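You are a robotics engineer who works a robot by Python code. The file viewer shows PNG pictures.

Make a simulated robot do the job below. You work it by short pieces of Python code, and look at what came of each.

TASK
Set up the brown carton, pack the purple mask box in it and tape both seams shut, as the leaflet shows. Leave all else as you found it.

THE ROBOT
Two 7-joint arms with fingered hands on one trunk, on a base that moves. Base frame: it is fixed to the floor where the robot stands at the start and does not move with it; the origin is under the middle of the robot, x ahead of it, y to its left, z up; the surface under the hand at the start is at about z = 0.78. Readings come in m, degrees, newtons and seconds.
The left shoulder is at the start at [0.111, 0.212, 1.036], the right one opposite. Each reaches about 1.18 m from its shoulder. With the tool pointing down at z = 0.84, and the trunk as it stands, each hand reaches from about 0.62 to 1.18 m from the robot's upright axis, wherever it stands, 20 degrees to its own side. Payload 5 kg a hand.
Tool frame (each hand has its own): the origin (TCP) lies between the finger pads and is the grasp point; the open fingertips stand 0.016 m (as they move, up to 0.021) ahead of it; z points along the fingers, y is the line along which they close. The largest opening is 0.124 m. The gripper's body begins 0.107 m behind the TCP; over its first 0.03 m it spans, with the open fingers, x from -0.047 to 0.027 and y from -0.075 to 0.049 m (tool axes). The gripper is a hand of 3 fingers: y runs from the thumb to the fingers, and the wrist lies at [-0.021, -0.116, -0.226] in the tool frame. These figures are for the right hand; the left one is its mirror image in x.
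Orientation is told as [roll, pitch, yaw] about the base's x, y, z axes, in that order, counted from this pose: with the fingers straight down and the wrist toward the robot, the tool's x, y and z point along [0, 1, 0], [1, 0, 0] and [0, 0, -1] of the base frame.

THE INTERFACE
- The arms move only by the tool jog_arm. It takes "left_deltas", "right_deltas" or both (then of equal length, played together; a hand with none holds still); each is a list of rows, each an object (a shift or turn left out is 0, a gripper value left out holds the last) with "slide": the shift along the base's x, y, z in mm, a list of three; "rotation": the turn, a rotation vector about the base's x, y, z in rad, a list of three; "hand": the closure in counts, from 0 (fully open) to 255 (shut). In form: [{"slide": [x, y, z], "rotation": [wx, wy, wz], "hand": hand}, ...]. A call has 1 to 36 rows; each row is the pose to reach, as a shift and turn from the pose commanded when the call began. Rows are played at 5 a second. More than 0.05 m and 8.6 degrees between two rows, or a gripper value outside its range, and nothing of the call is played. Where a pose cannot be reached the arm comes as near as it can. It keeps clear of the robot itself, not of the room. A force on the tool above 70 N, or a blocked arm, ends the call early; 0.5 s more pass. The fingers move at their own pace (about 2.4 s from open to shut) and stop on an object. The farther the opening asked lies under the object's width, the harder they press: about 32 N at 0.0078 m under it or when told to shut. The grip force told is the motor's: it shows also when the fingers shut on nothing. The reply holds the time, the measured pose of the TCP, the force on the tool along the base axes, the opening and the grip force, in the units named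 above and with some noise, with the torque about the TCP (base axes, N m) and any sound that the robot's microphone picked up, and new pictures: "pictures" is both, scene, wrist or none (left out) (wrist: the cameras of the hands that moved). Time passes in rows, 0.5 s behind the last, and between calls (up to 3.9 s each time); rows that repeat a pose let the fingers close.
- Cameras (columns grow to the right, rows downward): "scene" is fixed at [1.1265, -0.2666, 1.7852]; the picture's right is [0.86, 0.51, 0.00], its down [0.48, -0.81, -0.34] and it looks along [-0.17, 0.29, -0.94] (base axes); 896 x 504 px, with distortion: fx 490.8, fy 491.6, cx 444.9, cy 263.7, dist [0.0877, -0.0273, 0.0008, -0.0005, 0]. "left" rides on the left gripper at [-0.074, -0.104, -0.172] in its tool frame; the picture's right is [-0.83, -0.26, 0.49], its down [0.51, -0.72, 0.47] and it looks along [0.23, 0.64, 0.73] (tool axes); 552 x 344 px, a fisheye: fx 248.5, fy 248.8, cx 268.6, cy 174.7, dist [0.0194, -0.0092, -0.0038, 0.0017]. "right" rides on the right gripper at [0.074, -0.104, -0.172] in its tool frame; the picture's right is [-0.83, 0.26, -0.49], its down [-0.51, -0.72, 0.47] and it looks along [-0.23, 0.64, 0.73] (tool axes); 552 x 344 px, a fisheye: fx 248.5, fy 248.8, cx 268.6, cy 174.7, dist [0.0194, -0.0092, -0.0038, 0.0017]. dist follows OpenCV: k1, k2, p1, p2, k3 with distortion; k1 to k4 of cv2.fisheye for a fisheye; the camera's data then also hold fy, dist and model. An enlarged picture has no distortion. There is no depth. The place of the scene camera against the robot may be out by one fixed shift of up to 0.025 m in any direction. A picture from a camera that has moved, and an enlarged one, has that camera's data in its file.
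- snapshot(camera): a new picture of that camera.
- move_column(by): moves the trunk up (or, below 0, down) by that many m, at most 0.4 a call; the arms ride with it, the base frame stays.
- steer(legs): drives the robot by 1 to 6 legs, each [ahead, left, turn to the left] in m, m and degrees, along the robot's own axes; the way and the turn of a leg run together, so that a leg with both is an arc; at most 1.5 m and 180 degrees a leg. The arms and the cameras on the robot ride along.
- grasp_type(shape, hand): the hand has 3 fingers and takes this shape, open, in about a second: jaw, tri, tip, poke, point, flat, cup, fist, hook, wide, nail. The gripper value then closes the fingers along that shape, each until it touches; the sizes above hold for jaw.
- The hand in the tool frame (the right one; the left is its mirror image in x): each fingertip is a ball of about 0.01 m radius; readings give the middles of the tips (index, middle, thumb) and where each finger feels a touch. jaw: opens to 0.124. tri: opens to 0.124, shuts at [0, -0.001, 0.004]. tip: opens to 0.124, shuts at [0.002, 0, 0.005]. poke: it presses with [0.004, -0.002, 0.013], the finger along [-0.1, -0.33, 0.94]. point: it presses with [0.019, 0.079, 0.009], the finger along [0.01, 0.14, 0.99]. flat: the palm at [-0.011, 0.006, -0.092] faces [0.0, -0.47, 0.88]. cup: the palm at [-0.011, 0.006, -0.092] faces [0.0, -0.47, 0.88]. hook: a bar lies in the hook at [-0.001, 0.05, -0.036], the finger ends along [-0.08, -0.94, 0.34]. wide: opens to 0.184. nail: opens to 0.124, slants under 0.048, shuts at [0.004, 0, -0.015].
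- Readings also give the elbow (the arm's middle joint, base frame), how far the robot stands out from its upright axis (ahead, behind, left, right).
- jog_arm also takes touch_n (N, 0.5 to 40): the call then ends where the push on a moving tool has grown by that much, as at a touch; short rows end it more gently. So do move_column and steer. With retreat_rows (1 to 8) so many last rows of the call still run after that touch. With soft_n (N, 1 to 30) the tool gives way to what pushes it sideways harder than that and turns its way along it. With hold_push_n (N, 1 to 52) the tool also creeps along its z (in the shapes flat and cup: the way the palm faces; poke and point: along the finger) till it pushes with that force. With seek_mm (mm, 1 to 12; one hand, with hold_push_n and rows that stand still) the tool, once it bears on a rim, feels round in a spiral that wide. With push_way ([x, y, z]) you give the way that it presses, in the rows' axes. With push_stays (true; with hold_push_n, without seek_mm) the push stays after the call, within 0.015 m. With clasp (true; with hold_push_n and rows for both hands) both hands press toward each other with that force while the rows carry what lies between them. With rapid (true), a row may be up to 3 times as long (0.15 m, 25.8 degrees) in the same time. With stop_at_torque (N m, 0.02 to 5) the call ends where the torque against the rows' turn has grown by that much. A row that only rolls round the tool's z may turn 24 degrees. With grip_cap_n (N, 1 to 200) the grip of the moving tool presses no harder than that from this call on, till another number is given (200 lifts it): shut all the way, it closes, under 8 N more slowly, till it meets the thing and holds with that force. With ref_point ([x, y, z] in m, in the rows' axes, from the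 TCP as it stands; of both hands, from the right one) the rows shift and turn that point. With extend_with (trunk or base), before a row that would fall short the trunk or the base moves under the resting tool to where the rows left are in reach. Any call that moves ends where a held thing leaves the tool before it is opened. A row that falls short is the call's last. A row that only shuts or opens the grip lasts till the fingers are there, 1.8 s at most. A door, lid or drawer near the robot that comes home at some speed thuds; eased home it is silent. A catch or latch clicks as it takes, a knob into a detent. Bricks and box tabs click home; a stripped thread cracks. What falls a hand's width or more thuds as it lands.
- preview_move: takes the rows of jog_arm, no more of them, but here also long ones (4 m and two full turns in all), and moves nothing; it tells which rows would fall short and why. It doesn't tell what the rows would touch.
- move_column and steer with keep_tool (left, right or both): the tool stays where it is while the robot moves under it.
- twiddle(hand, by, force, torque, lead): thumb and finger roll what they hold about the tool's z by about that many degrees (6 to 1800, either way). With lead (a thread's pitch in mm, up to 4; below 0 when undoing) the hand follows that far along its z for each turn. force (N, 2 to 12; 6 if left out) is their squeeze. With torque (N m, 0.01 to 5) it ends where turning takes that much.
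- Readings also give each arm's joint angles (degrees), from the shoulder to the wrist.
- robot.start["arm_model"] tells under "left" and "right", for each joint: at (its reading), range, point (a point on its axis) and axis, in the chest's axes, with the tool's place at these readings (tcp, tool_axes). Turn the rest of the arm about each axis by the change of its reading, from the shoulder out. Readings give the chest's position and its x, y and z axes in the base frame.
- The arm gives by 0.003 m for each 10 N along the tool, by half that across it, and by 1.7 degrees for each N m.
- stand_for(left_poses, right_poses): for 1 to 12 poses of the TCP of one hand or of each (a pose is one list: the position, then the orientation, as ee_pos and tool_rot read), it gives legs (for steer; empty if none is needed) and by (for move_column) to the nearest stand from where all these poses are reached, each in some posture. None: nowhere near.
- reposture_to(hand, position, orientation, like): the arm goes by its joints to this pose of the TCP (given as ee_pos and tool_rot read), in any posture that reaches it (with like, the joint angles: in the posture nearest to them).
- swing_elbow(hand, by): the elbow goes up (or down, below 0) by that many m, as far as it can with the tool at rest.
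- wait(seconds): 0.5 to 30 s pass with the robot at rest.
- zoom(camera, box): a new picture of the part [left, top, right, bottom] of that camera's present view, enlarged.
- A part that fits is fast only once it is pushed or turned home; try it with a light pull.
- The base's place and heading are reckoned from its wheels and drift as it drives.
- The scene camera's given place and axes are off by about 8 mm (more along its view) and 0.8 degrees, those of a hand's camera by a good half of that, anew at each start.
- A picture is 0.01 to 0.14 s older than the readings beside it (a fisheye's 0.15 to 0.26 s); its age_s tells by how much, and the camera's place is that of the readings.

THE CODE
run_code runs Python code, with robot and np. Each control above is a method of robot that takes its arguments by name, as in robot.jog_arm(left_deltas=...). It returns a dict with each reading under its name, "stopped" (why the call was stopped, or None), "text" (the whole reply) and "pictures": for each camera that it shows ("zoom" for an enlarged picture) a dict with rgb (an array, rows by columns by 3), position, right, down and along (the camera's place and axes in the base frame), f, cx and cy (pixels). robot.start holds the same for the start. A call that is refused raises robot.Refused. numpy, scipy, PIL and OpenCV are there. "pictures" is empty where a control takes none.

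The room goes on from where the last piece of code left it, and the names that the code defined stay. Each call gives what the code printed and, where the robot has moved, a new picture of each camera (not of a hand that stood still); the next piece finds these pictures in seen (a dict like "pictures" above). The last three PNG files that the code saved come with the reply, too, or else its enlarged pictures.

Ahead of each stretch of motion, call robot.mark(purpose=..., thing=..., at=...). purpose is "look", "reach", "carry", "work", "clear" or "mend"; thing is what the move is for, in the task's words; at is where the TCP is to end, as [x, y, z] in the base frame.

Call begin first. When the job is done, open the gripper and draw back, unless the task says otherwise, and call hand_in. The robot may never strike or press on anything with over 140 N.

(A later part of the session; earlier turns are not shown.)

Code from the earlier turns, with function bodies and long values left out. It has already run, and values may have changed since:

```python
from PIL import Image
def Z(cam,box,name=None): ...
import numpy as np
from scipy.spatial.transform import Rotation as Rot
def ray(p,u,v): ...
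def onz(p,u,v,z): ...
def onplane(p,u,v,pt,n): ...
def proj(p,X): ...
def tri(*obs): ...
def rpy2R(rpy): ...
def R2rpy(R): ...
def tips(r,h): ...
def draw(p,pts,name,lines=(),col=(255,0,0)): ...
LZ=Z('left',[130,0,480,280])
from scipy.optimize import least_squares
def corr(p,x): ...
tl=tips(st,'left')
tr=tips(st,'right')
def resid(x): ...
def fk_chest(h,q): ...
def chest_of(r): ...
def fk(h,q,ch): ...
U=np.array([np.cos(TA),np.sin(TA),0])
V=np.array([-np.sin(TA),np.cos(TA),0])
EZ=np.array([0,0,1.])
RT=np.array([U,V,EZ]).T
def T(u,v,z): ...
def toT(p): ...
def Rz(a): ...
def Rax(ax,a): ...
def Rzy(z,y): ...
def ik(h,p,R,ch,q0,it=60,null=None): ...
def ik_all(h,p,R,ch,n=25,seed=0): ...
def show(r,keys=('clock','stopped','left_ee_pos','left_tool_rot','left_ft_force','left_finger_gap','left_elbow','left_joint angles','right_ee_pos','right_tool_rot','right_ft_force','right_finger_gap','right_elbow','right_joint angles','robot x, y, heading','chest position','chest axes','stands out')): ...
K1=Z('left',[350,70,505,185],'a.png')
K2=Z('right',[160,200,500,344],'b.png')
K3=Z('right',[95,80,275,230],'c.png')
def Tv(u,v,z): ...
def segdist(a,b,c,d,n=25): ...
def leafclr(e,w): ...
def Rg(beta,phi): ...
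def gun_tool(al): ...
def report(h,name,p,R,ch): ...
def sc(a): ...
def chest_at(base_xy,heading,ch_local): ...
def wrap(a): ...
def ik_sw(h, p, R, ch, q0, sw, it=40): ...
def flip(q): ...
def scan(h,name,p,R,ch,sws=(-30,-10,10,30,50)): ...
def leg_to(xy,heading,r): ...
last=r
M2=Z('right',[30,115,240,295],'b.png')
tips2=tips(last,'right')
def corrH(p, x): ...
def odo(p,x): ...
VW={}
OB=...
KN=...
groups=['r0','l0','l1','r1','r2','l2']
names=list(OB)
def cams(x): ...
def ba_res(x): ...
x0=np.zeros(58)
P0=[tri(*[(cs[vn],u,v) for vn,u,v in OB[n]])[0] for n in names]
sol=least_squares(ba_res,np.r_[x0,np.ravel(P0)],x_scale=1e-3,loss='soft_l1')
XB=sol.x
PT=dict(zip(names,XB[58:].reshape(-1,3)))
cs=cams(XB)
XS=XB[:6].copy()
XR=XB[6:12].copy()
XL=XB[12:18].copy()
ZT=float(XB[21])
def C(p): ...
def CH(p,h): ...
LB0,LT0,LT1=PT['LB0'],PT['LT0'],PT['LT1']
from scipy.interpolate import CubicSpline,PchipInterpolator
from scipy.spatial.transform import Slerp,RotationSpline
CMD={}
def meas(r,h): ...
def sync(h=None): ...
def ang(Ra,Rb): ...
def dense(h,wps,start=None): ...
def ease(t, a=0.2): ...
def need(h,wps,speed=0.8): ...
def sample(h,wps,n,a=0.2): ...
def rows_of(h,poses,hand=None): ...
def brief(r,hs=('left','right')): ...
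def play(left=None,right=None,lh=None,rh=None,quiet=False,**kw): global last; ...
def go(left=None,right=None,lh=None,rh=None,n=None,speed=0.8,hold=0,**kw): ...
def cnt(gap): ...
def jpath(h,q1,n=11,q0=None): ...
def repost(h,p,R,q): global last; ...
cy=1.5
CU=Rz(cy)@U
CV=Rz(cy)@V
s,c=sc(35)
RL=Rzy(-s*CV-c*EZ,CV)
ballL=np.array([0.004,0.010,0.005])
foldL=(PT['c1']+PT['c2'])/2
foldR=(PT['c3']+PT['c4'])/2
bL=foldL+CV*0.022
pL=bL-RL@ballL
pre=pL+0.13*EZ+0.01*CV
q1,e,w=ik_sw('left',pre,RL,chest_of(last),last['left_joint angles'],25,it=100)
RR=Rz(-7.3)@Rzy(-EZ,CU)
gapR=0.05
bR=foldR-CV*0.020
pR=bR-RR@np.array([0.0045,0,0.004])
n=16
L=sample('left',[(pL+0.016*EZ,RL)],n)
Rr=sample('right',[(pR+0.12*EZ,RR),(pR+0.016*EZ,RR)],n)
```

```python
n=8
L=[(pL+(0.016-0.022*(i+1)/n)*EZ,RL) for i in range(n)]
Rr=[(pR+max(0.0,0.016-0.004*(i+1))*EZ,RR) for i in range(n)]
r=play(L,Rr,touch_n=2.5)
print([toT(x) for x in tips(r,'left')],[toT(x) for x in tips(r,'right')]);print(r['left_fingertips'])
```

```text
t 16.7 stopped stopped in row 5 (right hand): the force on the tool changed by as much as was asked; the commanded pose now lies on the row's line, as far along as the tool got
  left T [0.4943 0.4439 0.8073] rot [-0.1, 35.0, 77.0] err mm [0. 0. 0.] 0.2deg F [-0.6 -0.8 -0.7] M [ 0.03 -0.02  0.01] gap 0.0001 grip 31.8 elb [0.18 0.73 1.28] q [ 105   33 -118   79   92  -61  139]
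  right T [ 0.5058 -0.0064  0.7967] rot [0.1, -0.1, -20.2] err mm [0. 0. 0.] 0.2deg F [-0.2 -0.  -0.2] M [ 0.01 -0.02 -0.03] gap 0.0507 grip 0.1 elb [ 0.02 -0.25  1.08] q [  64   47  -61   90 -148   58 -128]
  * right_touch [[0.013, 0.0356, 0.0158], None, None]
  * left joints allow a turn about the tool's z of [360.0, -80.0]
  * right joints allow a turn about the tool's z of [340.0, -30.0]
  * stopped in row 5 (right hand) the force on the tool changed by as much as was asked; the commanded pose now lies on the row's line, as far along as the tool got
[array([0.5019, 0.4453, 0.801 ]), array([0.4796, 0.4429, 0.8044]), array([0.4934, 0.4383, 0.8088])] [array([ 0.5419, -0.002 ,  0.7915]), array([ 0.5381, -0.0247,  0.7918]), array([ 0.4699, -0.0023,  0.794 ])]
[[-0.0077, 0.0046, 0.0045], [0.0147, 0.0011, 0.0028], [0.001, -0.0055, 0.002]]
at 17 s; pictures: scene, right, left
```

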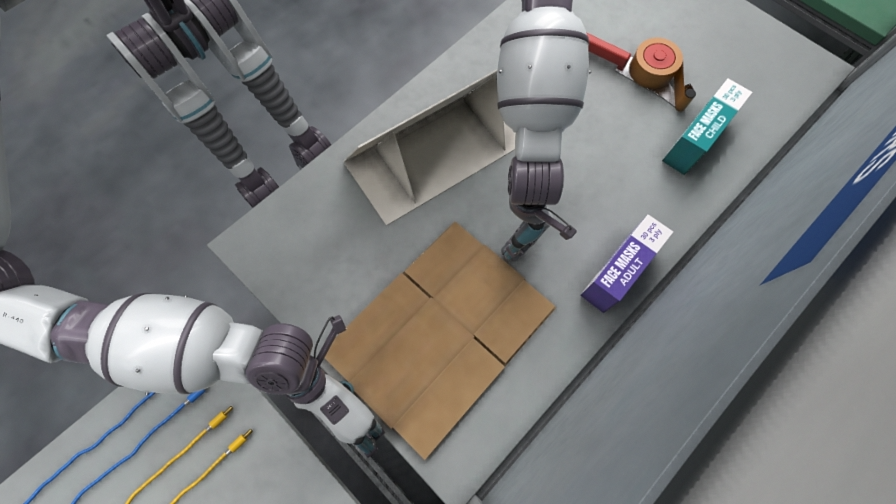

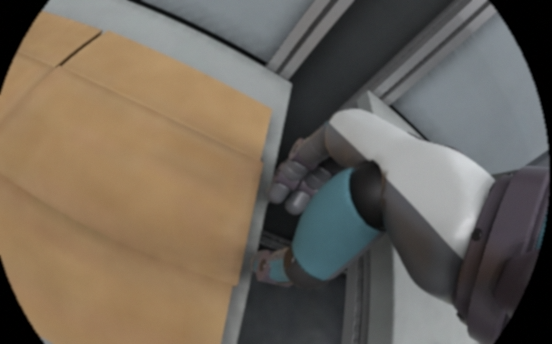

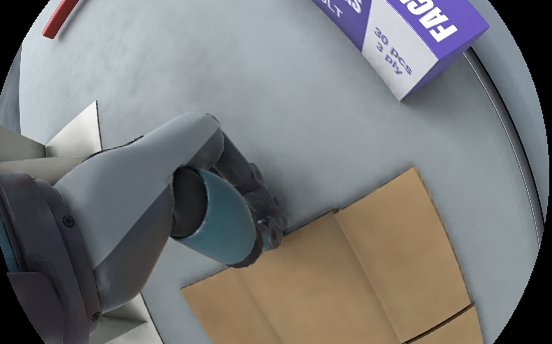

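```python
ZT=0.780
ballL=np.array([0.004,0.0125,0.005])
bL=foldL+CV*0.022;bL[2]=ZT+0.0085
pL=bL-RL@ballL
p0=CMD['left'][0];n=8
L=[(p0,RL)]*2+[(p0+(pL-p0)*(i+1)/n,RL) for i in range(n)]
r=play(L,None,245,touch_n=2.0)
print([toT(x) for x in tips(r,'left')]);print(r['left_fingertips'])
```

```text
t 19.5 stopped stopped in row 9 (left hand): the force on the tool changed by as much as was asked; the commanded pose now lies on the row's line, as far along as the tool got
  left T [0.4953 0.4431 0.8023] rot [-0.1, 35.0, 77.1] err mm [0. 0. 0.] 0.1deg F [ 0.5 -1.1  1.7] M [ 0.02  0.01 -0.02] gap 0.0064 grip 0.1 elb [0.19 0.73 1.28] q [ 105   33 -118   79   91  -61  139]
  * left_touch [None, [0.0165, 0.0362, 0.0029], None]
  * right_touch [[0.0135, 0.0361, 0.0161], None, None]
  * left joints allow a turn about the tool's z of [360.0, -80.0]
  * stopped in row 9 (left hand) the force on the tool changed by as much as was asked; the commanded pose now lies on the row's line, as far along as the tool got
[array([0.503 , 0.4496, 0.7914]), array([0.4804, 0.4502, 0.7921]), array([0.4952, 0.431 , 0.8072])]
[[-0.0078, 0.0115, 0.0053], [0.0147, 0.012, 0.004], [0.0004, -0.0127, 0.0029]]
at 19 s; pictures: scene, left
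```

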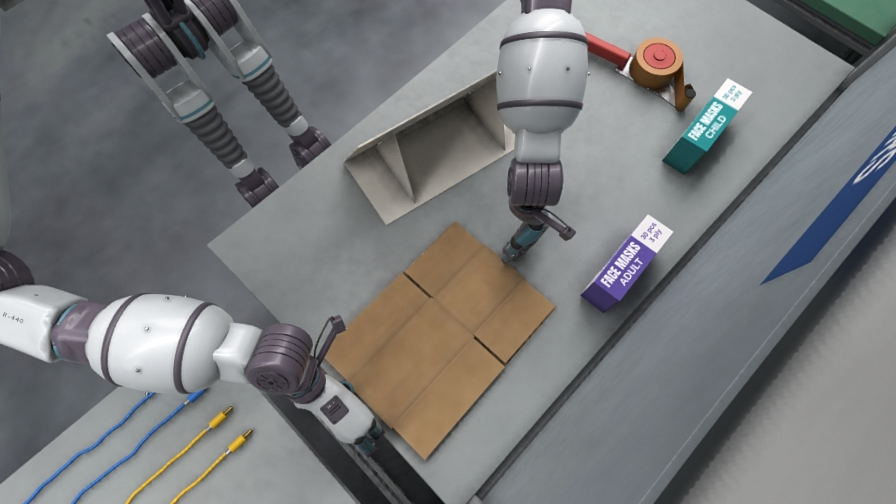

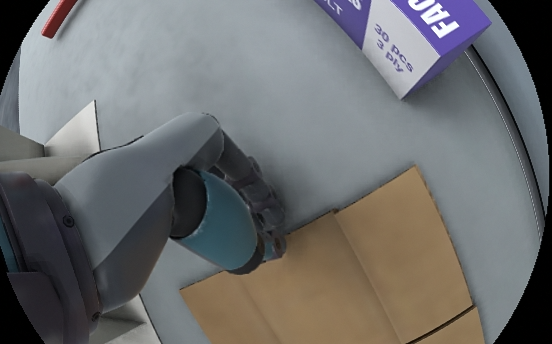

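```python
robot.mark(purpose='work',thing='brown carton',at=[float(x) for x in pL-0.03*CV])
ZT=0.7795
s,c=sc(27);RL=Rzy(-s*CV-c*EZ,CV);ballL=np.array([0.0035,0.0118,0.0047])
bL=foldL+CV*0.016;bL[2]=ZT+0.0112
pL=bL-RL@ballL
RR=Rax(CV,-2.0)@RR
ballR=np.array([0.0042,0,0.004])
bR=foldR-CV*0.0255;bR[2]=0.7885
pR=bR-RR@ballR
pa=CMD['right'][0]
L=sample('left',[(pL,RL)],4);Rr=[(pa-CV*0.003+0.001*EZ,RR),(pa-CV*0.005-0.001*EZ,RR),(pR,RR),(pR,RR)]
r=play(L,Rr);print([toT(x) for x in tips(r,'left')],[toT(x) for x in tips(r,'right')])
n=16
r=play([(pL-CV*0.0025*(i+1),RL) for i in range(n)],None,touch_n=5)
r=robot.wait(seconds=0.5);last=r;brief(r);print(r['left_fingertips'],r['right_fingertips'])
```

```text
t 21.0 stopped None
  left T [0.4918 0.4349 0.8   ] rot [0.1, 26.9, 77.2] err mm [-2.4  0.1 -0.2] 0.1deg F [-0.1  0.2 -0.2] M [ 0.02  0.01 -0.04] gap 0.006 grip 0.2 elb [0.2  0.7  1.28] q [ 106   28 -121   78   88  -66  144]
  right T [ 0.5029 -0.0098  0.7975] rot [0.5, -1.5, -20.2] err mm [-1.1  1.8  5. ] 0.5deg F [0.7 0.8 9. ] M [ 0.07  0.3  -0.04] gap 0.049 grip 0.0 elb [ 0.01 -0.25  1.08] q [  63   48  -61   91 -149   57 -127]
  * right_touch [None, None, [0.0058, -0.0386, 0.0154]]
  * left joints allow a turn about the tool's z of [360.0, -70.0]
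  * right joints allow a turn about the tool's z of [340.0, -30.0]
[array([0.4994, 0.4429, 0.7901]), array([0.477 , 0.4435, 0.7895]), array([0.4918, 0.4222, 0.8032])] [array([ 0.5374, -0.0059,  0.7945]), array([ 0.5353, -0.0281,  0.7934]), array([ 0.4698, -0.0056,  0.7925])]
t 24.1 stopped stopped in row 13 (left hand): the force on the tool changed by as much as was asked; the commanded pose now lies on the row's line, as far along as the tool got
  left T [0.4953 0.4083 0.801 ] rot [0.2, 26.8, 77.1] err mm [0. 0. 0.] 0.3deg F [0.  1.5 1.8] M [0.02 0.04 0.  ] gap 0.006 grip 0.0 elb [0.21 0.68 1.28] q [ 107   26 -121   78   89  -67  146]
  * left_touch [None, [0.0146, 0.0077, 0.0147], None]
  * right_touch [None, None, [0.0093, -0.038, 0.0001]]
  * left joints allow a turn about the tool's z of [360.0, -80.0]
  * stopped in row 13 (left hand) the force on the tool changed by as much as was asked; the commanded pose now lies on the row's line, as far along as the tool got
t 24.6 stopped None
  left T [0.4953 0.4088 0.8008] rot [0.2, 26.8, 77.1] err mm [-0.   0.5 -0.2] 0.3deg F [-0.4  2.2  1.5] M [ 0.02 -0.04 -0.03] gap 0.0056 grip 0.1 elb [0.21 0.68 1.28] q [ 107   26 -121   78   89  -67  146]
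  right T [ 0.5034 -0.014   0.7925] rot [0.1, -1.8, -19.9] err mm [-0.7 -2.4  0. ] 0.3deg F [ 0.7 -3.4  0.2] M [0.   0.02 0.15] gap 0.0491 grip 0.0 elb [ 0.01 -0.26  1.08] q [  63   48  -61   91 -150   56 -127]
  * left_mean force [0.99, 1.26, 1.46]
  * left_touch [None, [0.0163, 0.008, 0.0151], None]
  * right_mean force [-0.77, -2.93, 0.75]
  * right_touch [None, None, [0.0085, -0.0396, -0.0004]]
[[-0.0078, 0.0115, 0.0053], [0.0157, 0.012, 0.0053], [0.0004, -0.0127, 0.0029]] [[0.0074, 0.0338, 0.004], [-0.0149, 0.034, 0.0049], [-0.0008, -0.0355, 0.0044]]
at 25 s; pictures: scene, right, left
```

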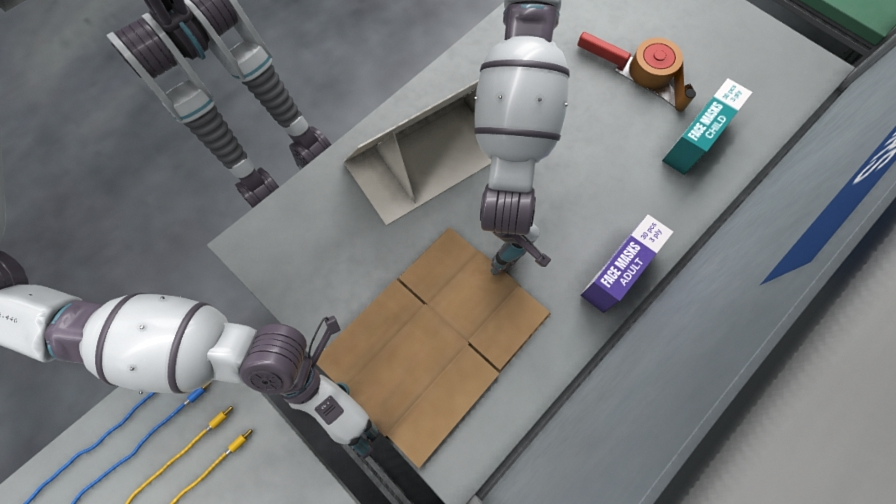

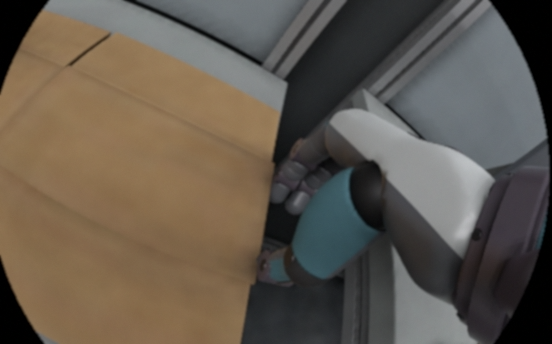

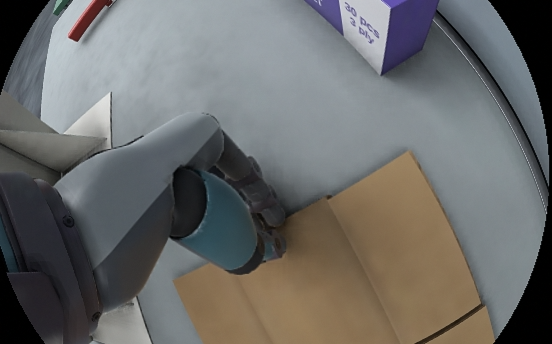

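```python
p0=CMD['left'][0]
L=[(p0-0.0015*EZ,RL),(p0-0.002*EZ-0.0015*CV,RL),(p0-0.002*EZ-0.003*CV,RL),(p0-0.002*EZ-0.003*CV,RL),(p0-0.002*EZ-0.003*CV,RL)]
r=play(L,None);brief(r,['right']);print([toT(x) for x in tips(r,'left')])
p0=CMD['left'][0];n=12
L=[(p0+EZ*0.03*((i+1)/n)**1.5,RL) for i in range(n)]+[(p0+EZ*0.03,RL)]*2
r=play(L,None,hold_push_n=8,push_way=[float(x) for x in -CV]);brief(r,['right'])
```

```text
t 26.1 stopped None
  left T [0.4942 0.4086 0.8013] rot [0.1, 26.6, 77.1] err mm [-1.2  3.3  2.3] 0.4deg F [0.7 6.2 6.8] M [ 0.11  0.06 -0.14] gap 0.0061 grip 0.0 elb [0.21 0.68 1.28] q [ 106   26 -121   78   88  -67  146]
  * left_mean force [1.79, 6.02, 5.93]
  * left_touch [[-0.009, 0.0079, 0.0119], [0.0142, 0.0073, 0.0138], None]
  * right_mean force [-0.67, -3.89, 0.31]
  * right_touch [None, None, [0.0096, -0.0386, 0.0004]]
  * left joints allow a turn about the tool's z of [360.0, -80.0]
t 26.1 stopped None
  right T [ 0.503  -0.0144  0.792 ] rot [0.1, -1.9, -19.9] err mm [-1.  -2.8 -0.5] 0.3deg F [-0.9 -4.2 -0.9] M [-0.02  0.03  0.16] gap 0.0517 grip 0.1 elb [ 0.01 -0.26  1.08] q [  63   48  -61   91 -150   56 -127]
  * left_mean force [1.79, 6.02, 5.93]
  * left_touch [[-0.009, 0.0079, 0.0119], [0.0142, 0.0073, 0.0138], None]
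  * right_mean force [-0.67, -3.89, 0.31]
  * right_touch [None, None, [0.0096, -0.0386, 0.0004]]
  * left joints allow a turn about the tool's z of [360.0, -80.0]
[array([0.5018, 0.4167, 0.7914]), array([0.4785, 0.4175, 0.792 ]), array([0.4941, 0.396 , 0.8044])]
t 29.4 stopped None
  left T [0.4942 0.4045 0.8275] rot [0.1, 26.5, 77.0] err mm [0. 0. 0.] 0.6deg F [-0.2  7.   0.7] M [ 0.15 -0.07 -0.14] gap 0.0062 grip 0.1 elb [0.21 0.68 1.29] q [ 108   27 -120   80   89  -69  146]
  * left_mean force [2.15, 7.96, -0.07]
  * left_touch [[-0.0081, 0.0068, 0.0119], [0.0182, 0.0082, 0.0141], None]
  * right_mean force [-1.85, -7.8, -0.13]
  * right_touch [[0.0173, 0.0339, 0.0034], None, [0.0073, -0.0392, -0.0008]]
  * left joints allow a turn about the tool's z of [360.0, -80.0]
t 29.4 stopped None
  right T [ 0.5023 -0.0171  0.7915] rot [0.0, -1.9, -19.8] err mm [-1.8 -5.4 -1. ] 0.4deg F [-0.9 -8.6  0.3] M [-0.01 -0.02  0.23] gap 0.049 grip 0.0 elb [ 0.01 -0.26  1.08] q [  63   48  -61   91 -149   56 -127]
  * left_mean force [2.15, 7.96, -0.07]
  * left_touch [[-0.0081, 0.0068, 0.0119], [0.0182, 0.0082, 0.0141], None]
  * right_mean force [-1.85, -7.8, -0.13]
  * right_touch [[0.0173, 0.0339, 0.0034], None, [0.0073, -0.0392, -0.0008]]
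  * left joints allow a turn about the tool's z of [360.0, -80.0]
at 29 s; pictures: scene, left
```

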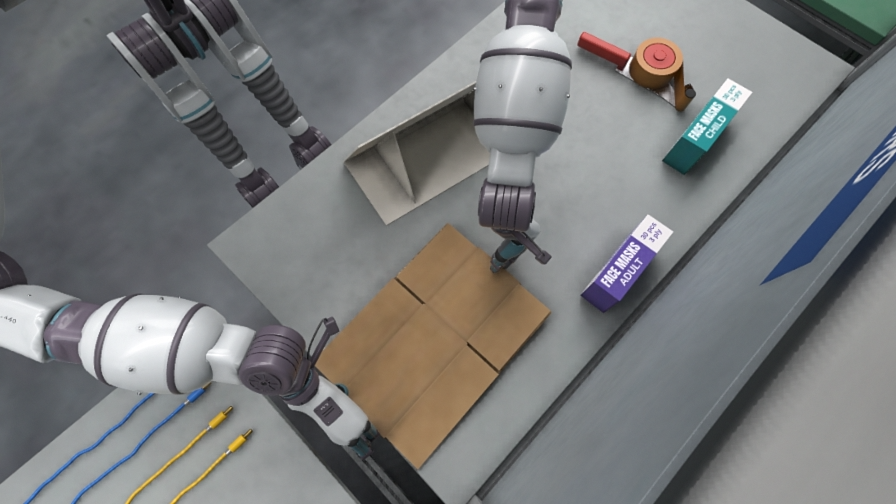

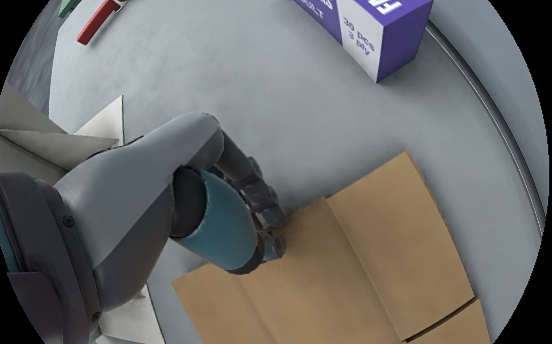

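```python
a=Z('scene',[300,210,570,480],'a.png');Za2=a
r=robot.snapshot(camera='right');Image.fromarray(r['pictures']['right']['rgb']).save('b.png')
c=Z('left',[380,240,505,343],'c.png')
```

```text
at 29 s; pictures: a.png, b.png, c.png
```

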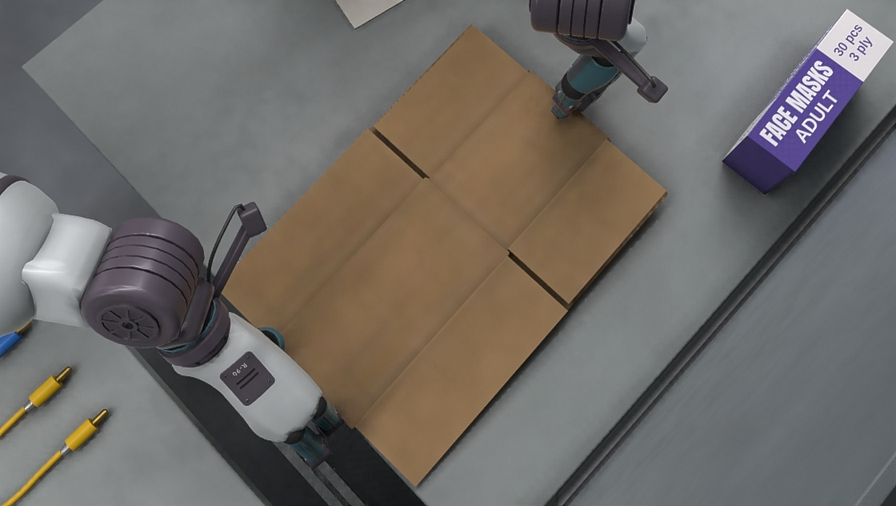

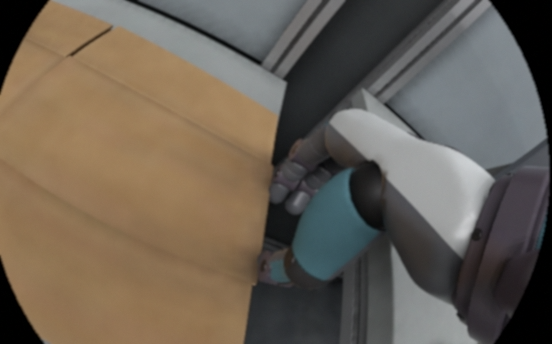

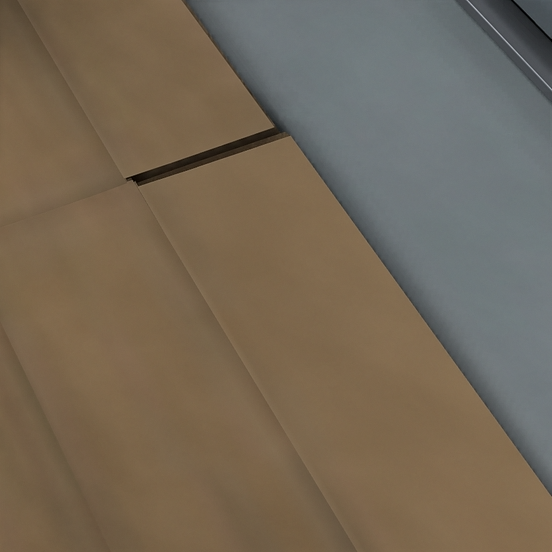

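```python
d=Z('right',[55,10,135,75],'a.png')
print(toT(tri((C(Za2),570,303),(CH(c,'left'),274,127))[0]))
cL=c;dR=d
```

```text
[0.6412 0.2444 0.8045]
at 29 s; pictures: a.png
```

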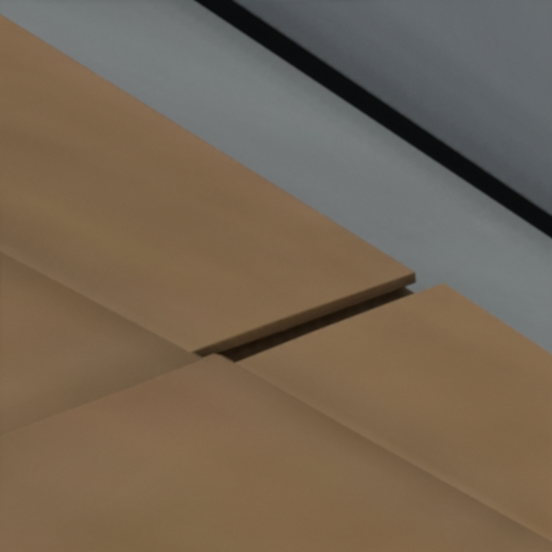

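```python
X,e=tri((C(Za2),570,303),(CH(cL,'left'),274,127),(CH(dR,'right'),414,273));print(toT(X),e)
X2=onplane(CH(dR,'right'),445,284,X+0.0035*CU,CU);X3=onplane(CH(dR,'right'),409,290,X+0.0035*CU,CU);X1=onplane(CH(dR,'right'),414,273,X,CU)
print(toT(X1),toT(X2),toT(X3))
```

```text
[0.641  0.2443 0.8016] [0.0007 0.0021 0.0016]
[0.641  0.2455 0.7998] [0.6447 0.2381 0.8001] [0.6443 0.25   0.7906]
at 29 s; pictures: none, as the robot has not moved
```

```python
def gapview(name):
    r=robot.snapshot(camera='right');Image.fromarray(r['pictures']['right']['rgb']).save('r.png')
    return Z('right',[45,0,135,75],name)
pc,Rc=CMD['right'];piv=pc+Rc@np.array([0.017,0.034,0.003])
Rn=Rz(3.5)@Rc;pn=piv+Rz(3.5)@(pc-piv)+CV*0.008
pl=CMD['left'][0]
n=8
Rr=sample('right',[(pn,Rn)],n)+[(pn,Rn)]*4
L=[(pl,RL)]*(n+4)
r=play(None,Rr)
r=play([(pl,RL)]*10,None,hold_push_n=22,push_way=[float(x) for x in -CV]);brief(r,['right']);print(r['left_fingertips'],r['right_fingertips'])
dR=gapview('a.png')
```

```text
t 32.3 stopped None
  right T [ 0.5034 -0.0136  0.7929] rot [-0.2, -2.1, -16.8] err mm [-1.4 -7.8  0.4] 0.5deg F [  0.5 -13.6  -0.2] M [-0.06 -0.05 -0.08] gap 0.0506 grip 0.0 elb [ 0.01 -0.26  1.08] q [  63   48  -61   91 -148   54 -130]
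  * left_mean force [2.4, 13.06, 0.22]
  * left_touch [[-0.0078, 0.0084, 0.0127], [0.0186, 0.0089, 0.014], None]
  * right_mean force [-2.69, -13.34, -0.84]
  * right_touch [[0.0156, 0.0352, 0.0044], None, [0.0088, -0.0394, -0.0009]]
  * right joints allow a turn about the tool's z of [350.0, -30.0]
t 34.8 stopped None
  left T [0.4957 0.3992 0.8283] rot [-0.1, 25.9, 76.7] err mm [0. 0. 0.] 1.2deg F [-2.7 21.2  1.3] M [ 0.39 -0.44 -0.54] gap 0.0047 grip 0.1 elb [0.21 0.68 1.3 ] q [ 108   26 -120   80   88  -70  147]
  * left_mean force [3.19, 18.51, 0.38]
  * left_touch [[-0.0071, 0.0099, 0.0141], [0.0199, 0.0098, 0.0148], None]
  * right_mean force [-3.08, -18.57, -0.8]
  * right_touch [[0.015, 0.0351, 0.0044], None, [0.0065, -0.039, -0.0021]]
  * left joints allow a turn about the tool's z of [360.0, -60.0]
t 34.8 stopped None
  right T [ 0.5045 -0.0178  0.7929] rot [-0.4, -2.1, -17.4] err mm [ -0.2 -12.1   0.4] 1.1deg F [  2.  -22.1   0.6] M [-0.03 -0.01 -0.19] gap 0.0493 grip 0.0 elb [ 0.01 -0.26  1.09] q [  63   48  -61   91 -148   55 -130]
  * left_mean force [3.19, 18.51, 0.38]
  * left_touch [[-0.0071, 0.0099, 0.0141], [0.0199, 0.0098, 0.0148], None]
  * right_mean force [-3.08, -18.57, -0.8]
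  * right_touch [[0.015, 0.0351, 0.0044], None, [0.0065, -0.039, -0.0021]]
  * left joints allow a turn about the tool's z of [360.0, -60.0]
[[-0.0075, 0.0122, 0.0048], [0.0174, 0.0132, 0.0054], [0.0004, -0.0127, 0.0029]] [[0.0078, 0.0346, 0.0053], [-0.0149, 0.034, 0.0049], [-0.0013, -0.036, 0.0033]]
at 35 s; pictures: scene, left, r.png, a.png
```

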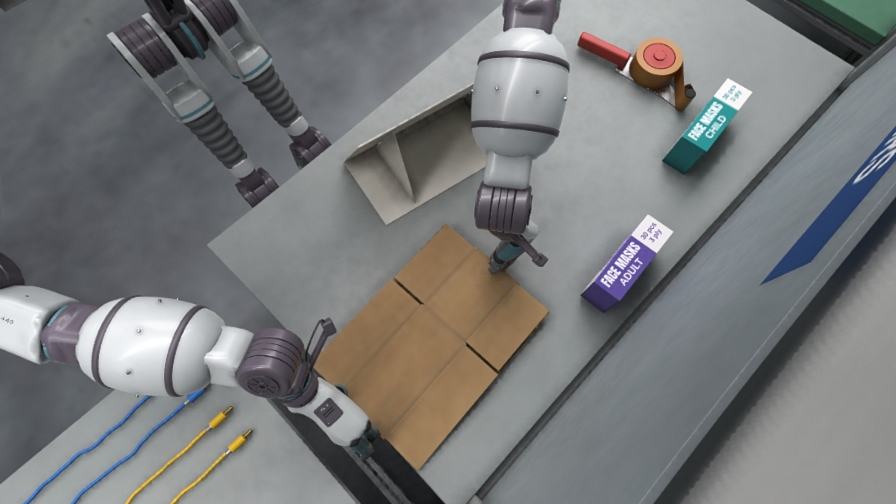

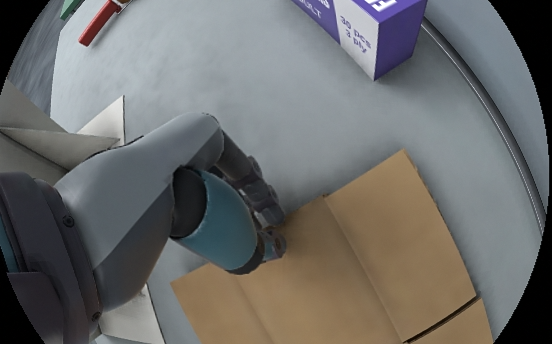

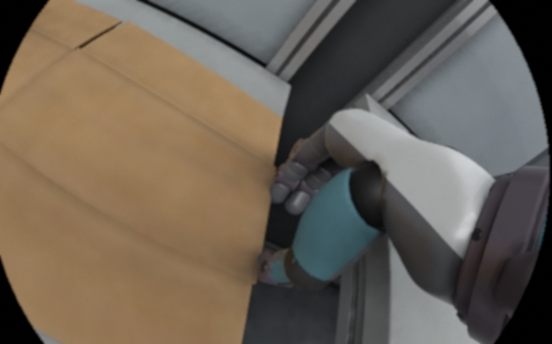

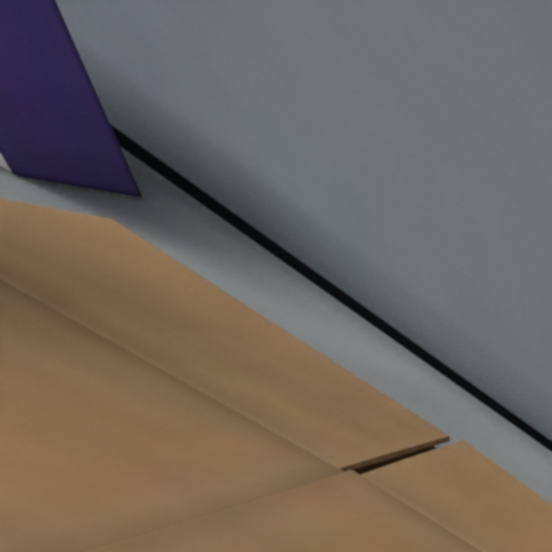

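```python
dR=Z('right',[75,12,130,55],'a.png')
cL=Z('left',[440,275,500,325],'b.png')
Za2=Z('scene',[450,330,530,400],'c.png')
```

```text
at 35 s; pictures: a.png, b.png, c.png
```

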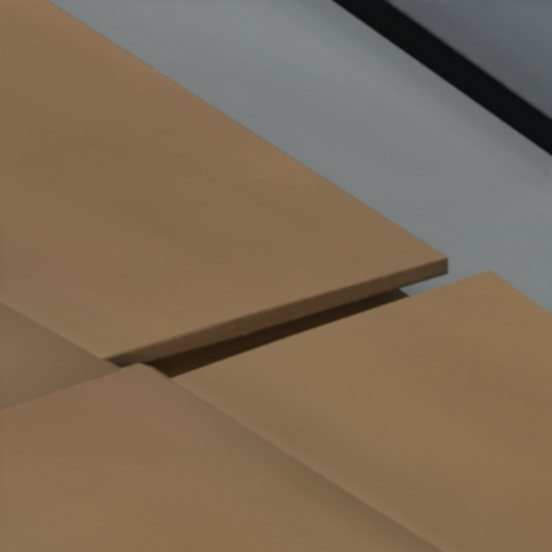

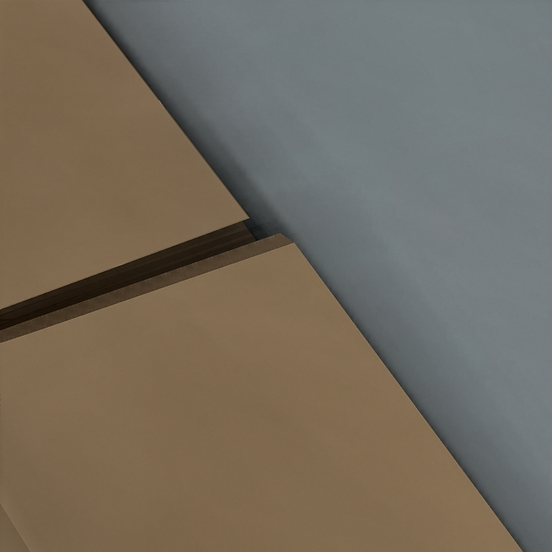

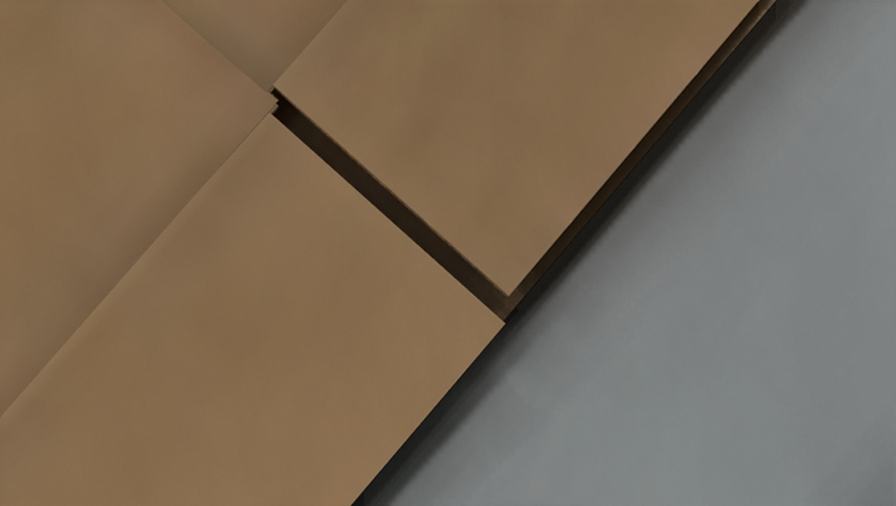

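```python
X,e=tri((C(Za2),509,296),(CH(cL,'left'),248,218),(CH(dR,'right'),447,258));print(toT(X),e)
X2=onplane(CH(dR,'right'),491,270,X+0.0035*CU,CU);X3=onplane(CH(dR,'right'),403,291,X+0.0035*CU,CU);X1=onplane(CH(dR,'right'),447,258,X,CU);X4=onplane(CH(dR,'right'),447,273,X,CU)
print(toT(X1),toT(X4),toT(X2),toT(X3))
X1=onplane(CH(cL,'left'),248,218,X,CU);X3=onplane(CH(cL,'left'),250,230,X+0.0035*CU,CU);print(toT(X1),toT(X3))
```

```text
[0.6401 0.2408 0.8055] [0.001  0.0032 0.0025]
[0.64   0.2427 0.8028] [0.64   0.2428 0.7996] [0.6437 0.2358 0.8041] [0.6432 0.255  0.7871]
[0.64   0.2444 0.8151] [0.6438 0.2325 0.7997]
at 35 s; pictures: none, as the robot has not moved
```

```python
pl=CMD['left'][0];n=10
L=[(pl+EZ*0.045*(i+1)/n-CV*0.003*((i+1)/n)**2,RL) for i in range(n)];L+=[L[-1]]*2
r=play(L,None);brief(r,['right'])
r=robot.snapshot(camera='right');Image.fromarray(r['pictures']['right']['rgb']).save('r.png')
```

```text
t 37.7 stopped None
  left T [0.4939 0.3945 0.8734] rot [0.0, 26.1, 76.7] err mm [-1.9 -1.7  0.1] 1.0deg F [-1.8 18.4  4. ] M [ 0.26  0.   -0.24] gap 0.0042 grip 0.0 elb [0.21 0.68 1.32] q [ 111   27 -118   82   90  -72  147]
  * left_mean force [2.84, 18.16, 3.7]
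  * left_touch [None, [0.0161, 0.0066, 0.0139], None]
  * right_mean force [-2.77, -18.41, -1.91]
  * right_touch [[0.015, 0.0341, 0.004], None, [0.0085, -0.0392, 0.0004]]
  * left joints allow a turn about the tool's z of [360.0, -70.0]
t 37.7 stopped None
  right T [ 0.5034 -0.0164  0.7901] rot [-0.5, -2.0, -17.3] err mm [ -1.3 -10.6  -2.4] 1.0deg F [  0.3 -18.   -1.9] M [-0.09 -0.02 -0.16] gap 0.0507 grip 0.0 elb [ 0.01 -0.26  1.09] q [  63   48  -61   90 -148   54 -130]
  * left_mean force [2.84, 18.16, 3.7]
  * left_touch [None, [0.0161, 0.0066, 0.0139], None]
  * right_mean force [-2.77, -18.41, -1.91]
  * right_touch [[0.015, 0.0341, 0.004], None, [0.0085, -0.0392, 0.0004]]
  * left joints allow a turn about the tool's z of [360.0, -70.0]
at 38 s; pictures: scene, left, r.png
```

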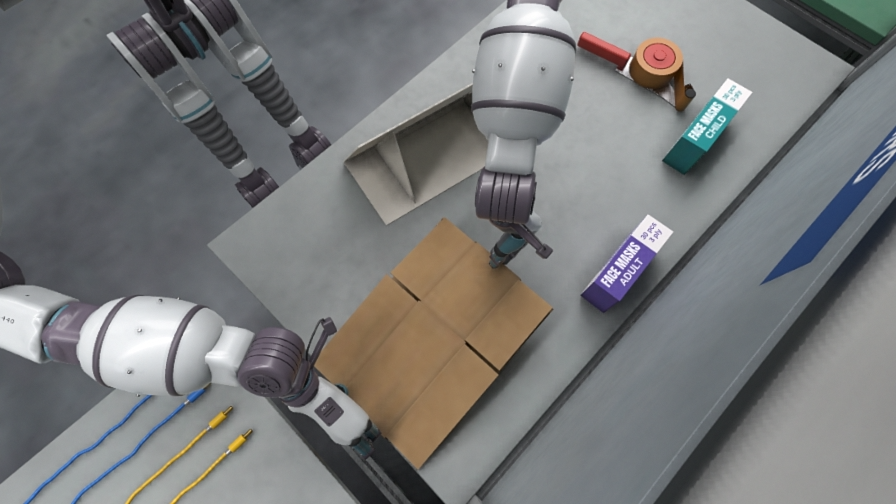

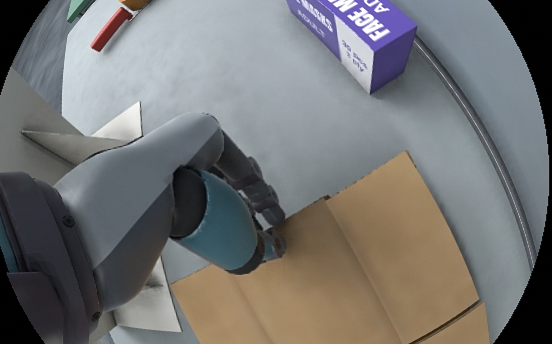

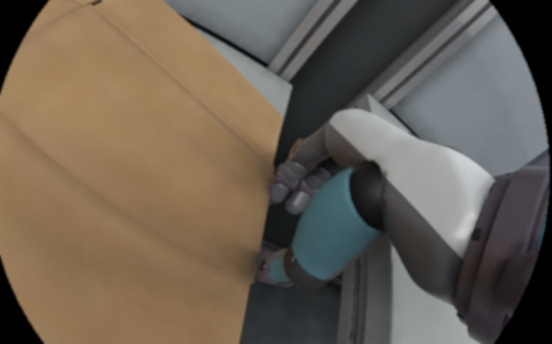

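```python
Za2=Z('scene',[380,260,580,480],'a.png')
```

```text
at 38 s; pictures: a.png
```

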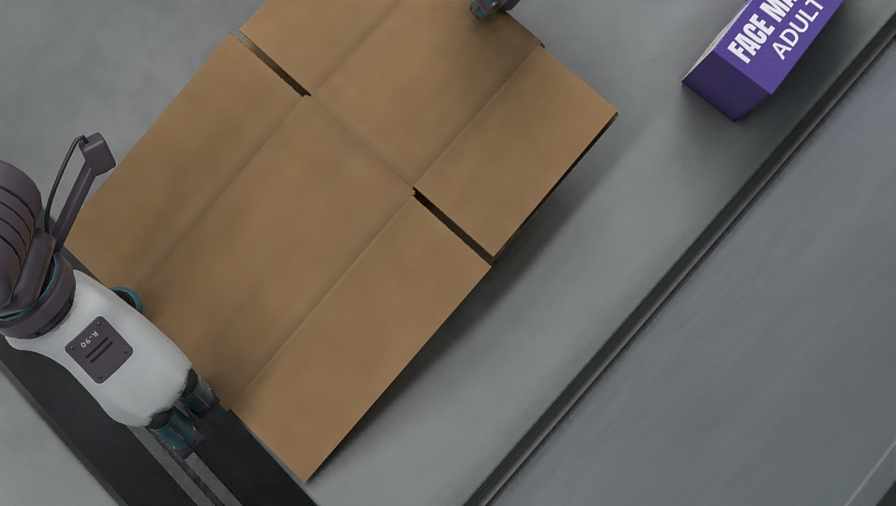

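```python
CL,CW,CT,HL,HS,FL=0.240,0.169,0.003,0.124,0.116,0.0842
def lying_pts(x):
    # x: right fold hinge centre (u,v,z in table frame), yaw, gamma (short panels), theta, pitch
    o=T(*x[:3]);Rm=RT@Rz(x[3])@Rax([0,1,0],x[6]);a,vv,zz=Rm.T
    g,t=np.radians(x[4]),np.radians(x[4]+x[5])
    ds=np.cos(g)*vv+np.sin(g)*zz;dl=np.cos(t)*vv+np.sin(t)*zz;ns=np.cross(a,ds);nl=np.cross(a,dl)
    top=o+CL*dl;left=top+CW*ds;bot=o+CW*ds
    P={}
    for sg,nm in((1,'f'),(-1,'n')):
        P['TL_r'+nm]=o+CT*nl+.003*dl+sg*a*(HL/2+FL);P['TL_l'+nm]=top+CT*nl-.003*dl+sg*a*(HL/2+FL)
        P['TS_r'+nm]=top+CT*ns+.003*ds+sg*a*(HS/2+FL);P['TS_l'+nm]=left+CT*ns-.003*ds+sg*a*(HS/2+FL)
        P['cTS_l'+nm]=left+CT*ns+sg*a*HS/2;P['cTL_r'+nm]=o+CT*nl+sg*a*HL/2;P['cTL_l'+nm]=top+CT*nl+sg*a*HL/2
        P['BL_l'+nm]=left-.003*dl+sg*a*(HL/2+FL);P['BL_r'+nm]=bot+.003*dl+sg*a*(HL/2+FL)
        P['BS_r'+nm]=o+.003*ds+sg*a*(HS/2+FL);P['BS_l'+nm]=bot-.003*ds+sg*a*(HS/2+FL)
    P['left']=left;P['top']=top;P['bot']=bot;P['o']=o
    return P
def fit_lying(obs,x0,extra=None):
    def f(x):
        P=lying_pts(x);r=[]
        for p,n,u,v in obs:r+=list((proj(p,P[n])-[u,v])/max(1,p['f']*.001))
        r.append(x[6]/1.0)
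        if extra:r+=extra(x,P)
        return r
    s=least_squares(f,x0);print('fit',s.x,'rms %.2f'%np.sqrt(np.mean(s.fun**2)));P=lying_pts(s.x);print({k:toT(P[k]) for k in('o','bot','top','left')});return s.x
p=C(Za2)
xl=fit_lying([(p,'TL_rf',307,482),(p,'TL_lf',491,266),(p,'TS_rf',494,258),(p,'TS_lf',617,113),(p,'cTS_lf',541,43),(p,'TL_ln',232,33),(p,'TS_rn',240,29),(p,'cTL_lf',416,191),(p,'cTL_ln',309,96),(p,'cTL_rf',229,411)],[.5,0,.787,2,0,15,0],lambda x,P:[(x[2]-.785)/.003])
pl_,Rl_=meas(last,'left');print(toT(pl_+Rl_@np.array([0.0161,0.0066,0.0139])))
pr_,Rr_=meas(last,'right');print(toT(pr_+Rr_@np.array([0.015,0.0341,0.004])),toT(pr_+Rr_@np.array([0.0085,-0.0392,0.0004])))
```

```text
fit [ 0.5064 -0.0029  0.7853  2.3391 -1.0513 18.1591  0.7792] rms 1.07
{'o': array([ 0.5064, -0.0029,  0.7853]), 'bot': array([0.4995, 0.1659, 0.7822]), 'top': array([0.498 , 0.2263, 0.8559]), 'left': array([0.4911, 0.3951, 0.8528])}
[0.4778 0.394  0.858 ]
[ 0.5384 -0.0032  0.7872] [ 0.4648 -0.0058  0.7883]
at 38 s; pictures: none, as the robot has not moved
```

```python
CMD['left']=(CMD['left'][0]-0.012*CV,RL)
cy=2.0;CU=Rz(cy)@U;CV=Rz(cy)@V
cLt=np.array([0.0161,0.0066,0.0139]);thumbR=np.array([-0.0005,-0.036,0.0035])
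pr0,Rr0=CMD['right'];th0=pr0+Rr0@thumbR;lc0=CMD['left'][0]+RL@cLt
print(toT(th0),toT(lc0))
def smooth(t): t=np.clip(t,0,1);return t*t*(3-2*t)
def arc(th):
    t=np.radians(th);k=smooth((th-18)/25)
    thumb=th0+CV*(0.09*smooth((th-24)/86)-0.003*smooth((th-18)/8));thumb[2]=th0[2]+(ZT+0.0145-th0[2])*smooth((th-18)/10)
    rho=45*smooth((th-35)/75);pit=25*smooth((th-22)/55)
    Rr=Rax(CU,rho)@Rax(CV,-pit)@Rr0
    dv=-0.0116 if th<40 else min(-0.0116+0.003*smooth((th-40)/15),(0.011*np.cos(t)-0.013)/np.sin(t))
    o=thumb-dv*CV;o[2]=ZT+0.003
    lc=o+CV*CW+(CL+0.002)*(np.cos(t)*CV+np.sin(t)*EZ)+0.003*EZ
    lc=lc+CU*((lc0-lc)@CU)
    return lc,thumb,Rr,k
d0=lc0-arc(18)[0];print(RT.T@d0)
def arcposes(ths):
    L=[];Rr=[]
    for th in ths:
        lc,thumb,R,k=arc(th);L.append((lc+d0*(1-k)-RL@cLt,RL));Rr.append((thumb-R@thumbR,R))
    return L,Rr
L,Rr=arcposes([60,110]);print(toT(L[1][0]),toT(Rr[1][0]),RT.T@Rr[1][1][:,2])
n=16;ths=list(18+42*ease(np.arange(1,n+1)/n,0.15))+[60,60]
L,Rr=arcposes(ths)
r=play(L,Rr)
```

```text
[ 0.4689 -0.0048  0.7877] [0.48   0.3833 0.8579]
[ 0.0008 -0.0232 -0.0024]
[0.5029 0.1879 1.0283] [0.4968 0.0679 0.8062] [ 0.4316  0.6468 -0.6288]
t 41.9 stopped None
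  left T [0.4963 0.3289 1.0115] rot [0.2, 26.9, 77.2] err mm [-1.7  2.4  1. ] 0.2deg F [-0.3  1.6  1.6] M [ 0.04 -0.08  0.01] gap 0.0072 grip 0.1 elb [0.21 0.66 1.39] q [ 119   24 -113   84   97  -82  149]
  right T [0.4975 0.0199 0.8077] rot [13.9, -19.5, -21.1] err mm [-2.7 -2.  -1.8] 0.4deg F [ 0.3 -1.3  0.1] M [-0.08 -0.06  0.09] gap 0.0492 grip 0.0 elb [-0.1  -0.2   0.95] q [  35   37  -26   98 -164   42 -136]
  * left_mean force [0.92, 2.3, 1.29]
  * left_touch [[-0.0139, 0.0132, 0.0165], [0.0123, 0.0075, 0.0147], None]
  * right_mean force [-1.5, -3.07, -1.08]
  * right_touch [None, None, [0.004, -0.0377, 0.0083]]
  * left joints allow a turn about the tool's z of [360.0, -60.0]
  * right joints allow a turn about the tool's z of [0.0, -30.0]
at 42 s; pictures: scene, right, left
```

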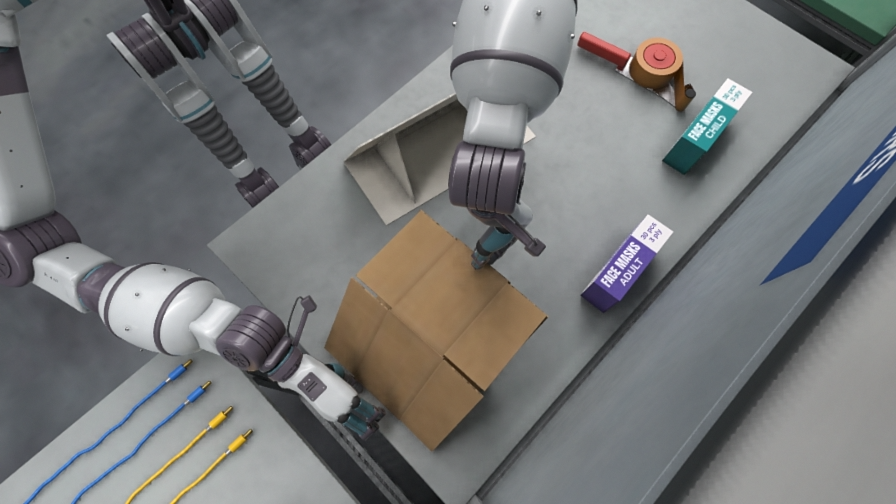

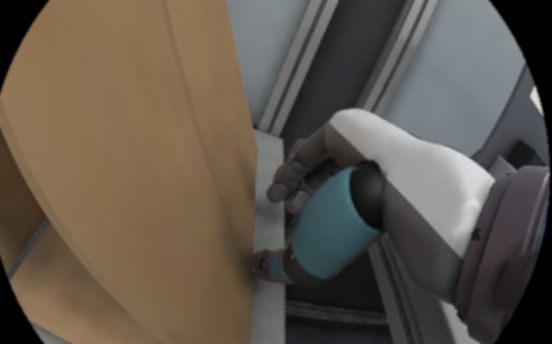

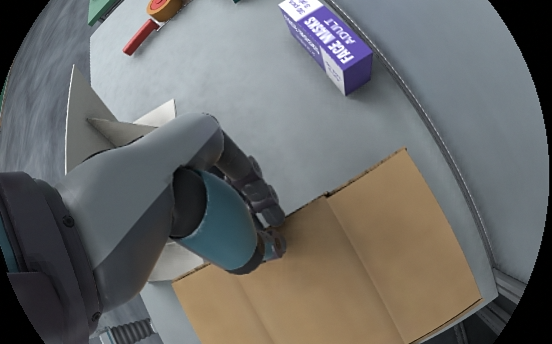

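```python
ch=chest_of(last)
pr1,Rr1=CMD['right']
scan('right','now',pr1,Rr1,ch,sws=(-60,-45,-30,-15,0))
scan('right','left 5cm',pr1+0.05*CV,Rr1,ch,sws=(-60,-45,-30,-15,0))
def scan2(h,name,poses,sw):
    q=np.array(last[h+'_joint angles']);print(h,name,'sw',sw)
    for p,R in poses:
        o=ik_sw(h,p,R,ch,q,sw,it=100)
        if o is None:print('    none');continue
        q=o[0];qq=q if (q[5]<0)==(h=='left') else flip(q)
        print('   ',np.round(qq).astype(int),'flip',np.round(flip(qq)[4:]).astype(int),'elbow',np.round(toT(o[1]),2),'wrist',np.round(toT(o[2]),2))
be=35;s,c=sc(be);b=Tv(c,s,0);nn=Tv(-s,c,0);cc=T(.42,.2,0)
for sg in(1,-1):
    Ra=Rzy(-EZ,sg*V);Rb=Rzy(b,sg*nn);pa=T(.5,.18,1.01);pb=cc-.11*b+.925*EZ
    sl=Slerp([0,1],Rot.from_matrix([Ra,Rb]))
    for sw in(-30,10):scan2('right','standup y=%d'%sg,[(pa+(pb-pa)*t+EZ*.1*np.sin(np.pi*t),sl(t).as_matrix()) for t in(0,.33,.66,1)],sw)
```

```text
right now
    -60 [  31   24  -11   98 -161   46 -156] elbow [-0.12 -0.11  0.89] clr 0.37
    -45 [  34   34  -23   98 -163   43 -140] elbow [-0.11 -0.18  0.94] clr 0.37
    -30 [  41   44  -38   98 -167   40 -123] elbow [-0.08 -0.24  0.99] clr 0.37
    -15 [  53   51  -57   98 -172   37 -104] elbow [-0.05 -0.28  1.06] clr 0.37
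    0 [  70   55  -80   98 -178   36  -85] elbow [-0.01 -0.3   1.13] clr 0.37
right left 5cm
    -60 [  32   23  -16   99 -167   47 -149] elbow [-0.11 -0.1   0.89] clr 0.32
    -45 [  36   33  -28   99 -169   45 -133] elbow [-0.09 -0.17  0.94] clr 0.32
    -30 [  44   42  -43   99 -172   43 -116] elbow [-0.06 -0.22  0.99] clr 0.32
    -15 [  57   49  -62   99 -176   42  -99] elbow [-0.02 -0.26  1.06] clr 0.32
    0 [  73   52  -85   99 -180   41  -81] elbow [ 0.02 -0.28  1.13] clr 0.32
right standup y=1 sw -30
    [ 82  31 -54  77 -87  82 126] flip [ 93 -82 -54] elbow [ 0.14 -0.15  1.15] wrist [0.52 0.06 1.24]
    [ 70  45 -44 104 -89  65 112] flip [ 91 -65 -68] elbow [ 0.05 -0.25  1.12] wrist [0.38 0.01 1.26]
    [ 45  52 -29 116 -82  45  76] flip [  98  -45 -104] elbow [-0.08 -0.29  1.05] wrist [ 0.27 -0.04  1.16]
    [ 21  46 -21 107 -46  46  -1] flip [134 -46 179] elbow [-0.2  -0.26  0.98] wrist [ 0.21 -0.09  0.95]
right standup y=1 sw 10
    [ 110   36 -102   77  -53   58  116] flip [127 -58 -64] elbow [ 0.16 -0.18  1.32] wrist [0.52 0.06 1.24]
    [ 116   53 -106  104  -57   34  100] flip [123 -34 -80] elbow [ 0.07 -0.29  1.35] wrist [0.38 0.01 1.26]
    [ 104   66 -105  116  -24   15   33] flip [ 156  -15 -147] elbow [-0.02 -0.35  1.29] wrist [ 0.27 -0.04  1.16]
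    [ 65  66 -85 107  15  37 -50] flip [-165  -37  130] elbow [-0.08 -0.34  1.16] wrist [ 0.21 -0.09  0.95]
right standup y=-1 sw -30
    [  85   16  -62   79 -146  131  -51] flip [  34 -131  129] elbow [ 0.19 -0.03  1.14] wrist [0.48 0.3  1.24]
    [  77   31  -58  114 -156  121  -40] flip [  24 -121  140] elbow [ 0.13 -0.14  1.11] wrist [0.3  0.23 1.27]
    [ 55  43 -56 132 175  95 -31] flip [ -5 -95 149] elbow [-0.01 -0.23  1.03] wrist [0.16 0.16 1.15]
    [ 25  46 -51 120 119  57   6] flip [ -61  -57 -174] elbow [-0.19 -0.25  0.97] wrist [0.08 0.1  0.9 ]
right standup y=-1 sw 10
    [ 110   20 -102   79 -106  110  -33] flip [  74 -110  147] elbow [ 0.22 -0.05  1.32] wrist [0.48 0.3  1.24]
    [ 115   36 -104  114 -125   99  -12] flip [ 55 -99 168] elbow [ 0.16 -0.18  1.35] wrist [0.3  0.23 1.27]
    [ 105   47 -112  132 -168   93    6] flip [  12  -93 -174] elbow [ 0.1  -0.25  1.28] wrist [0.16 0.16 1.15]
    [  75   51 -113  120  131   87   27] flip [ -49  -87 -153] elbow [ 0.02 -0.28  1.13] wrist [0.08 0.1  0.9 ]
at 42 s; pictures: none, as the robot has not moved
```

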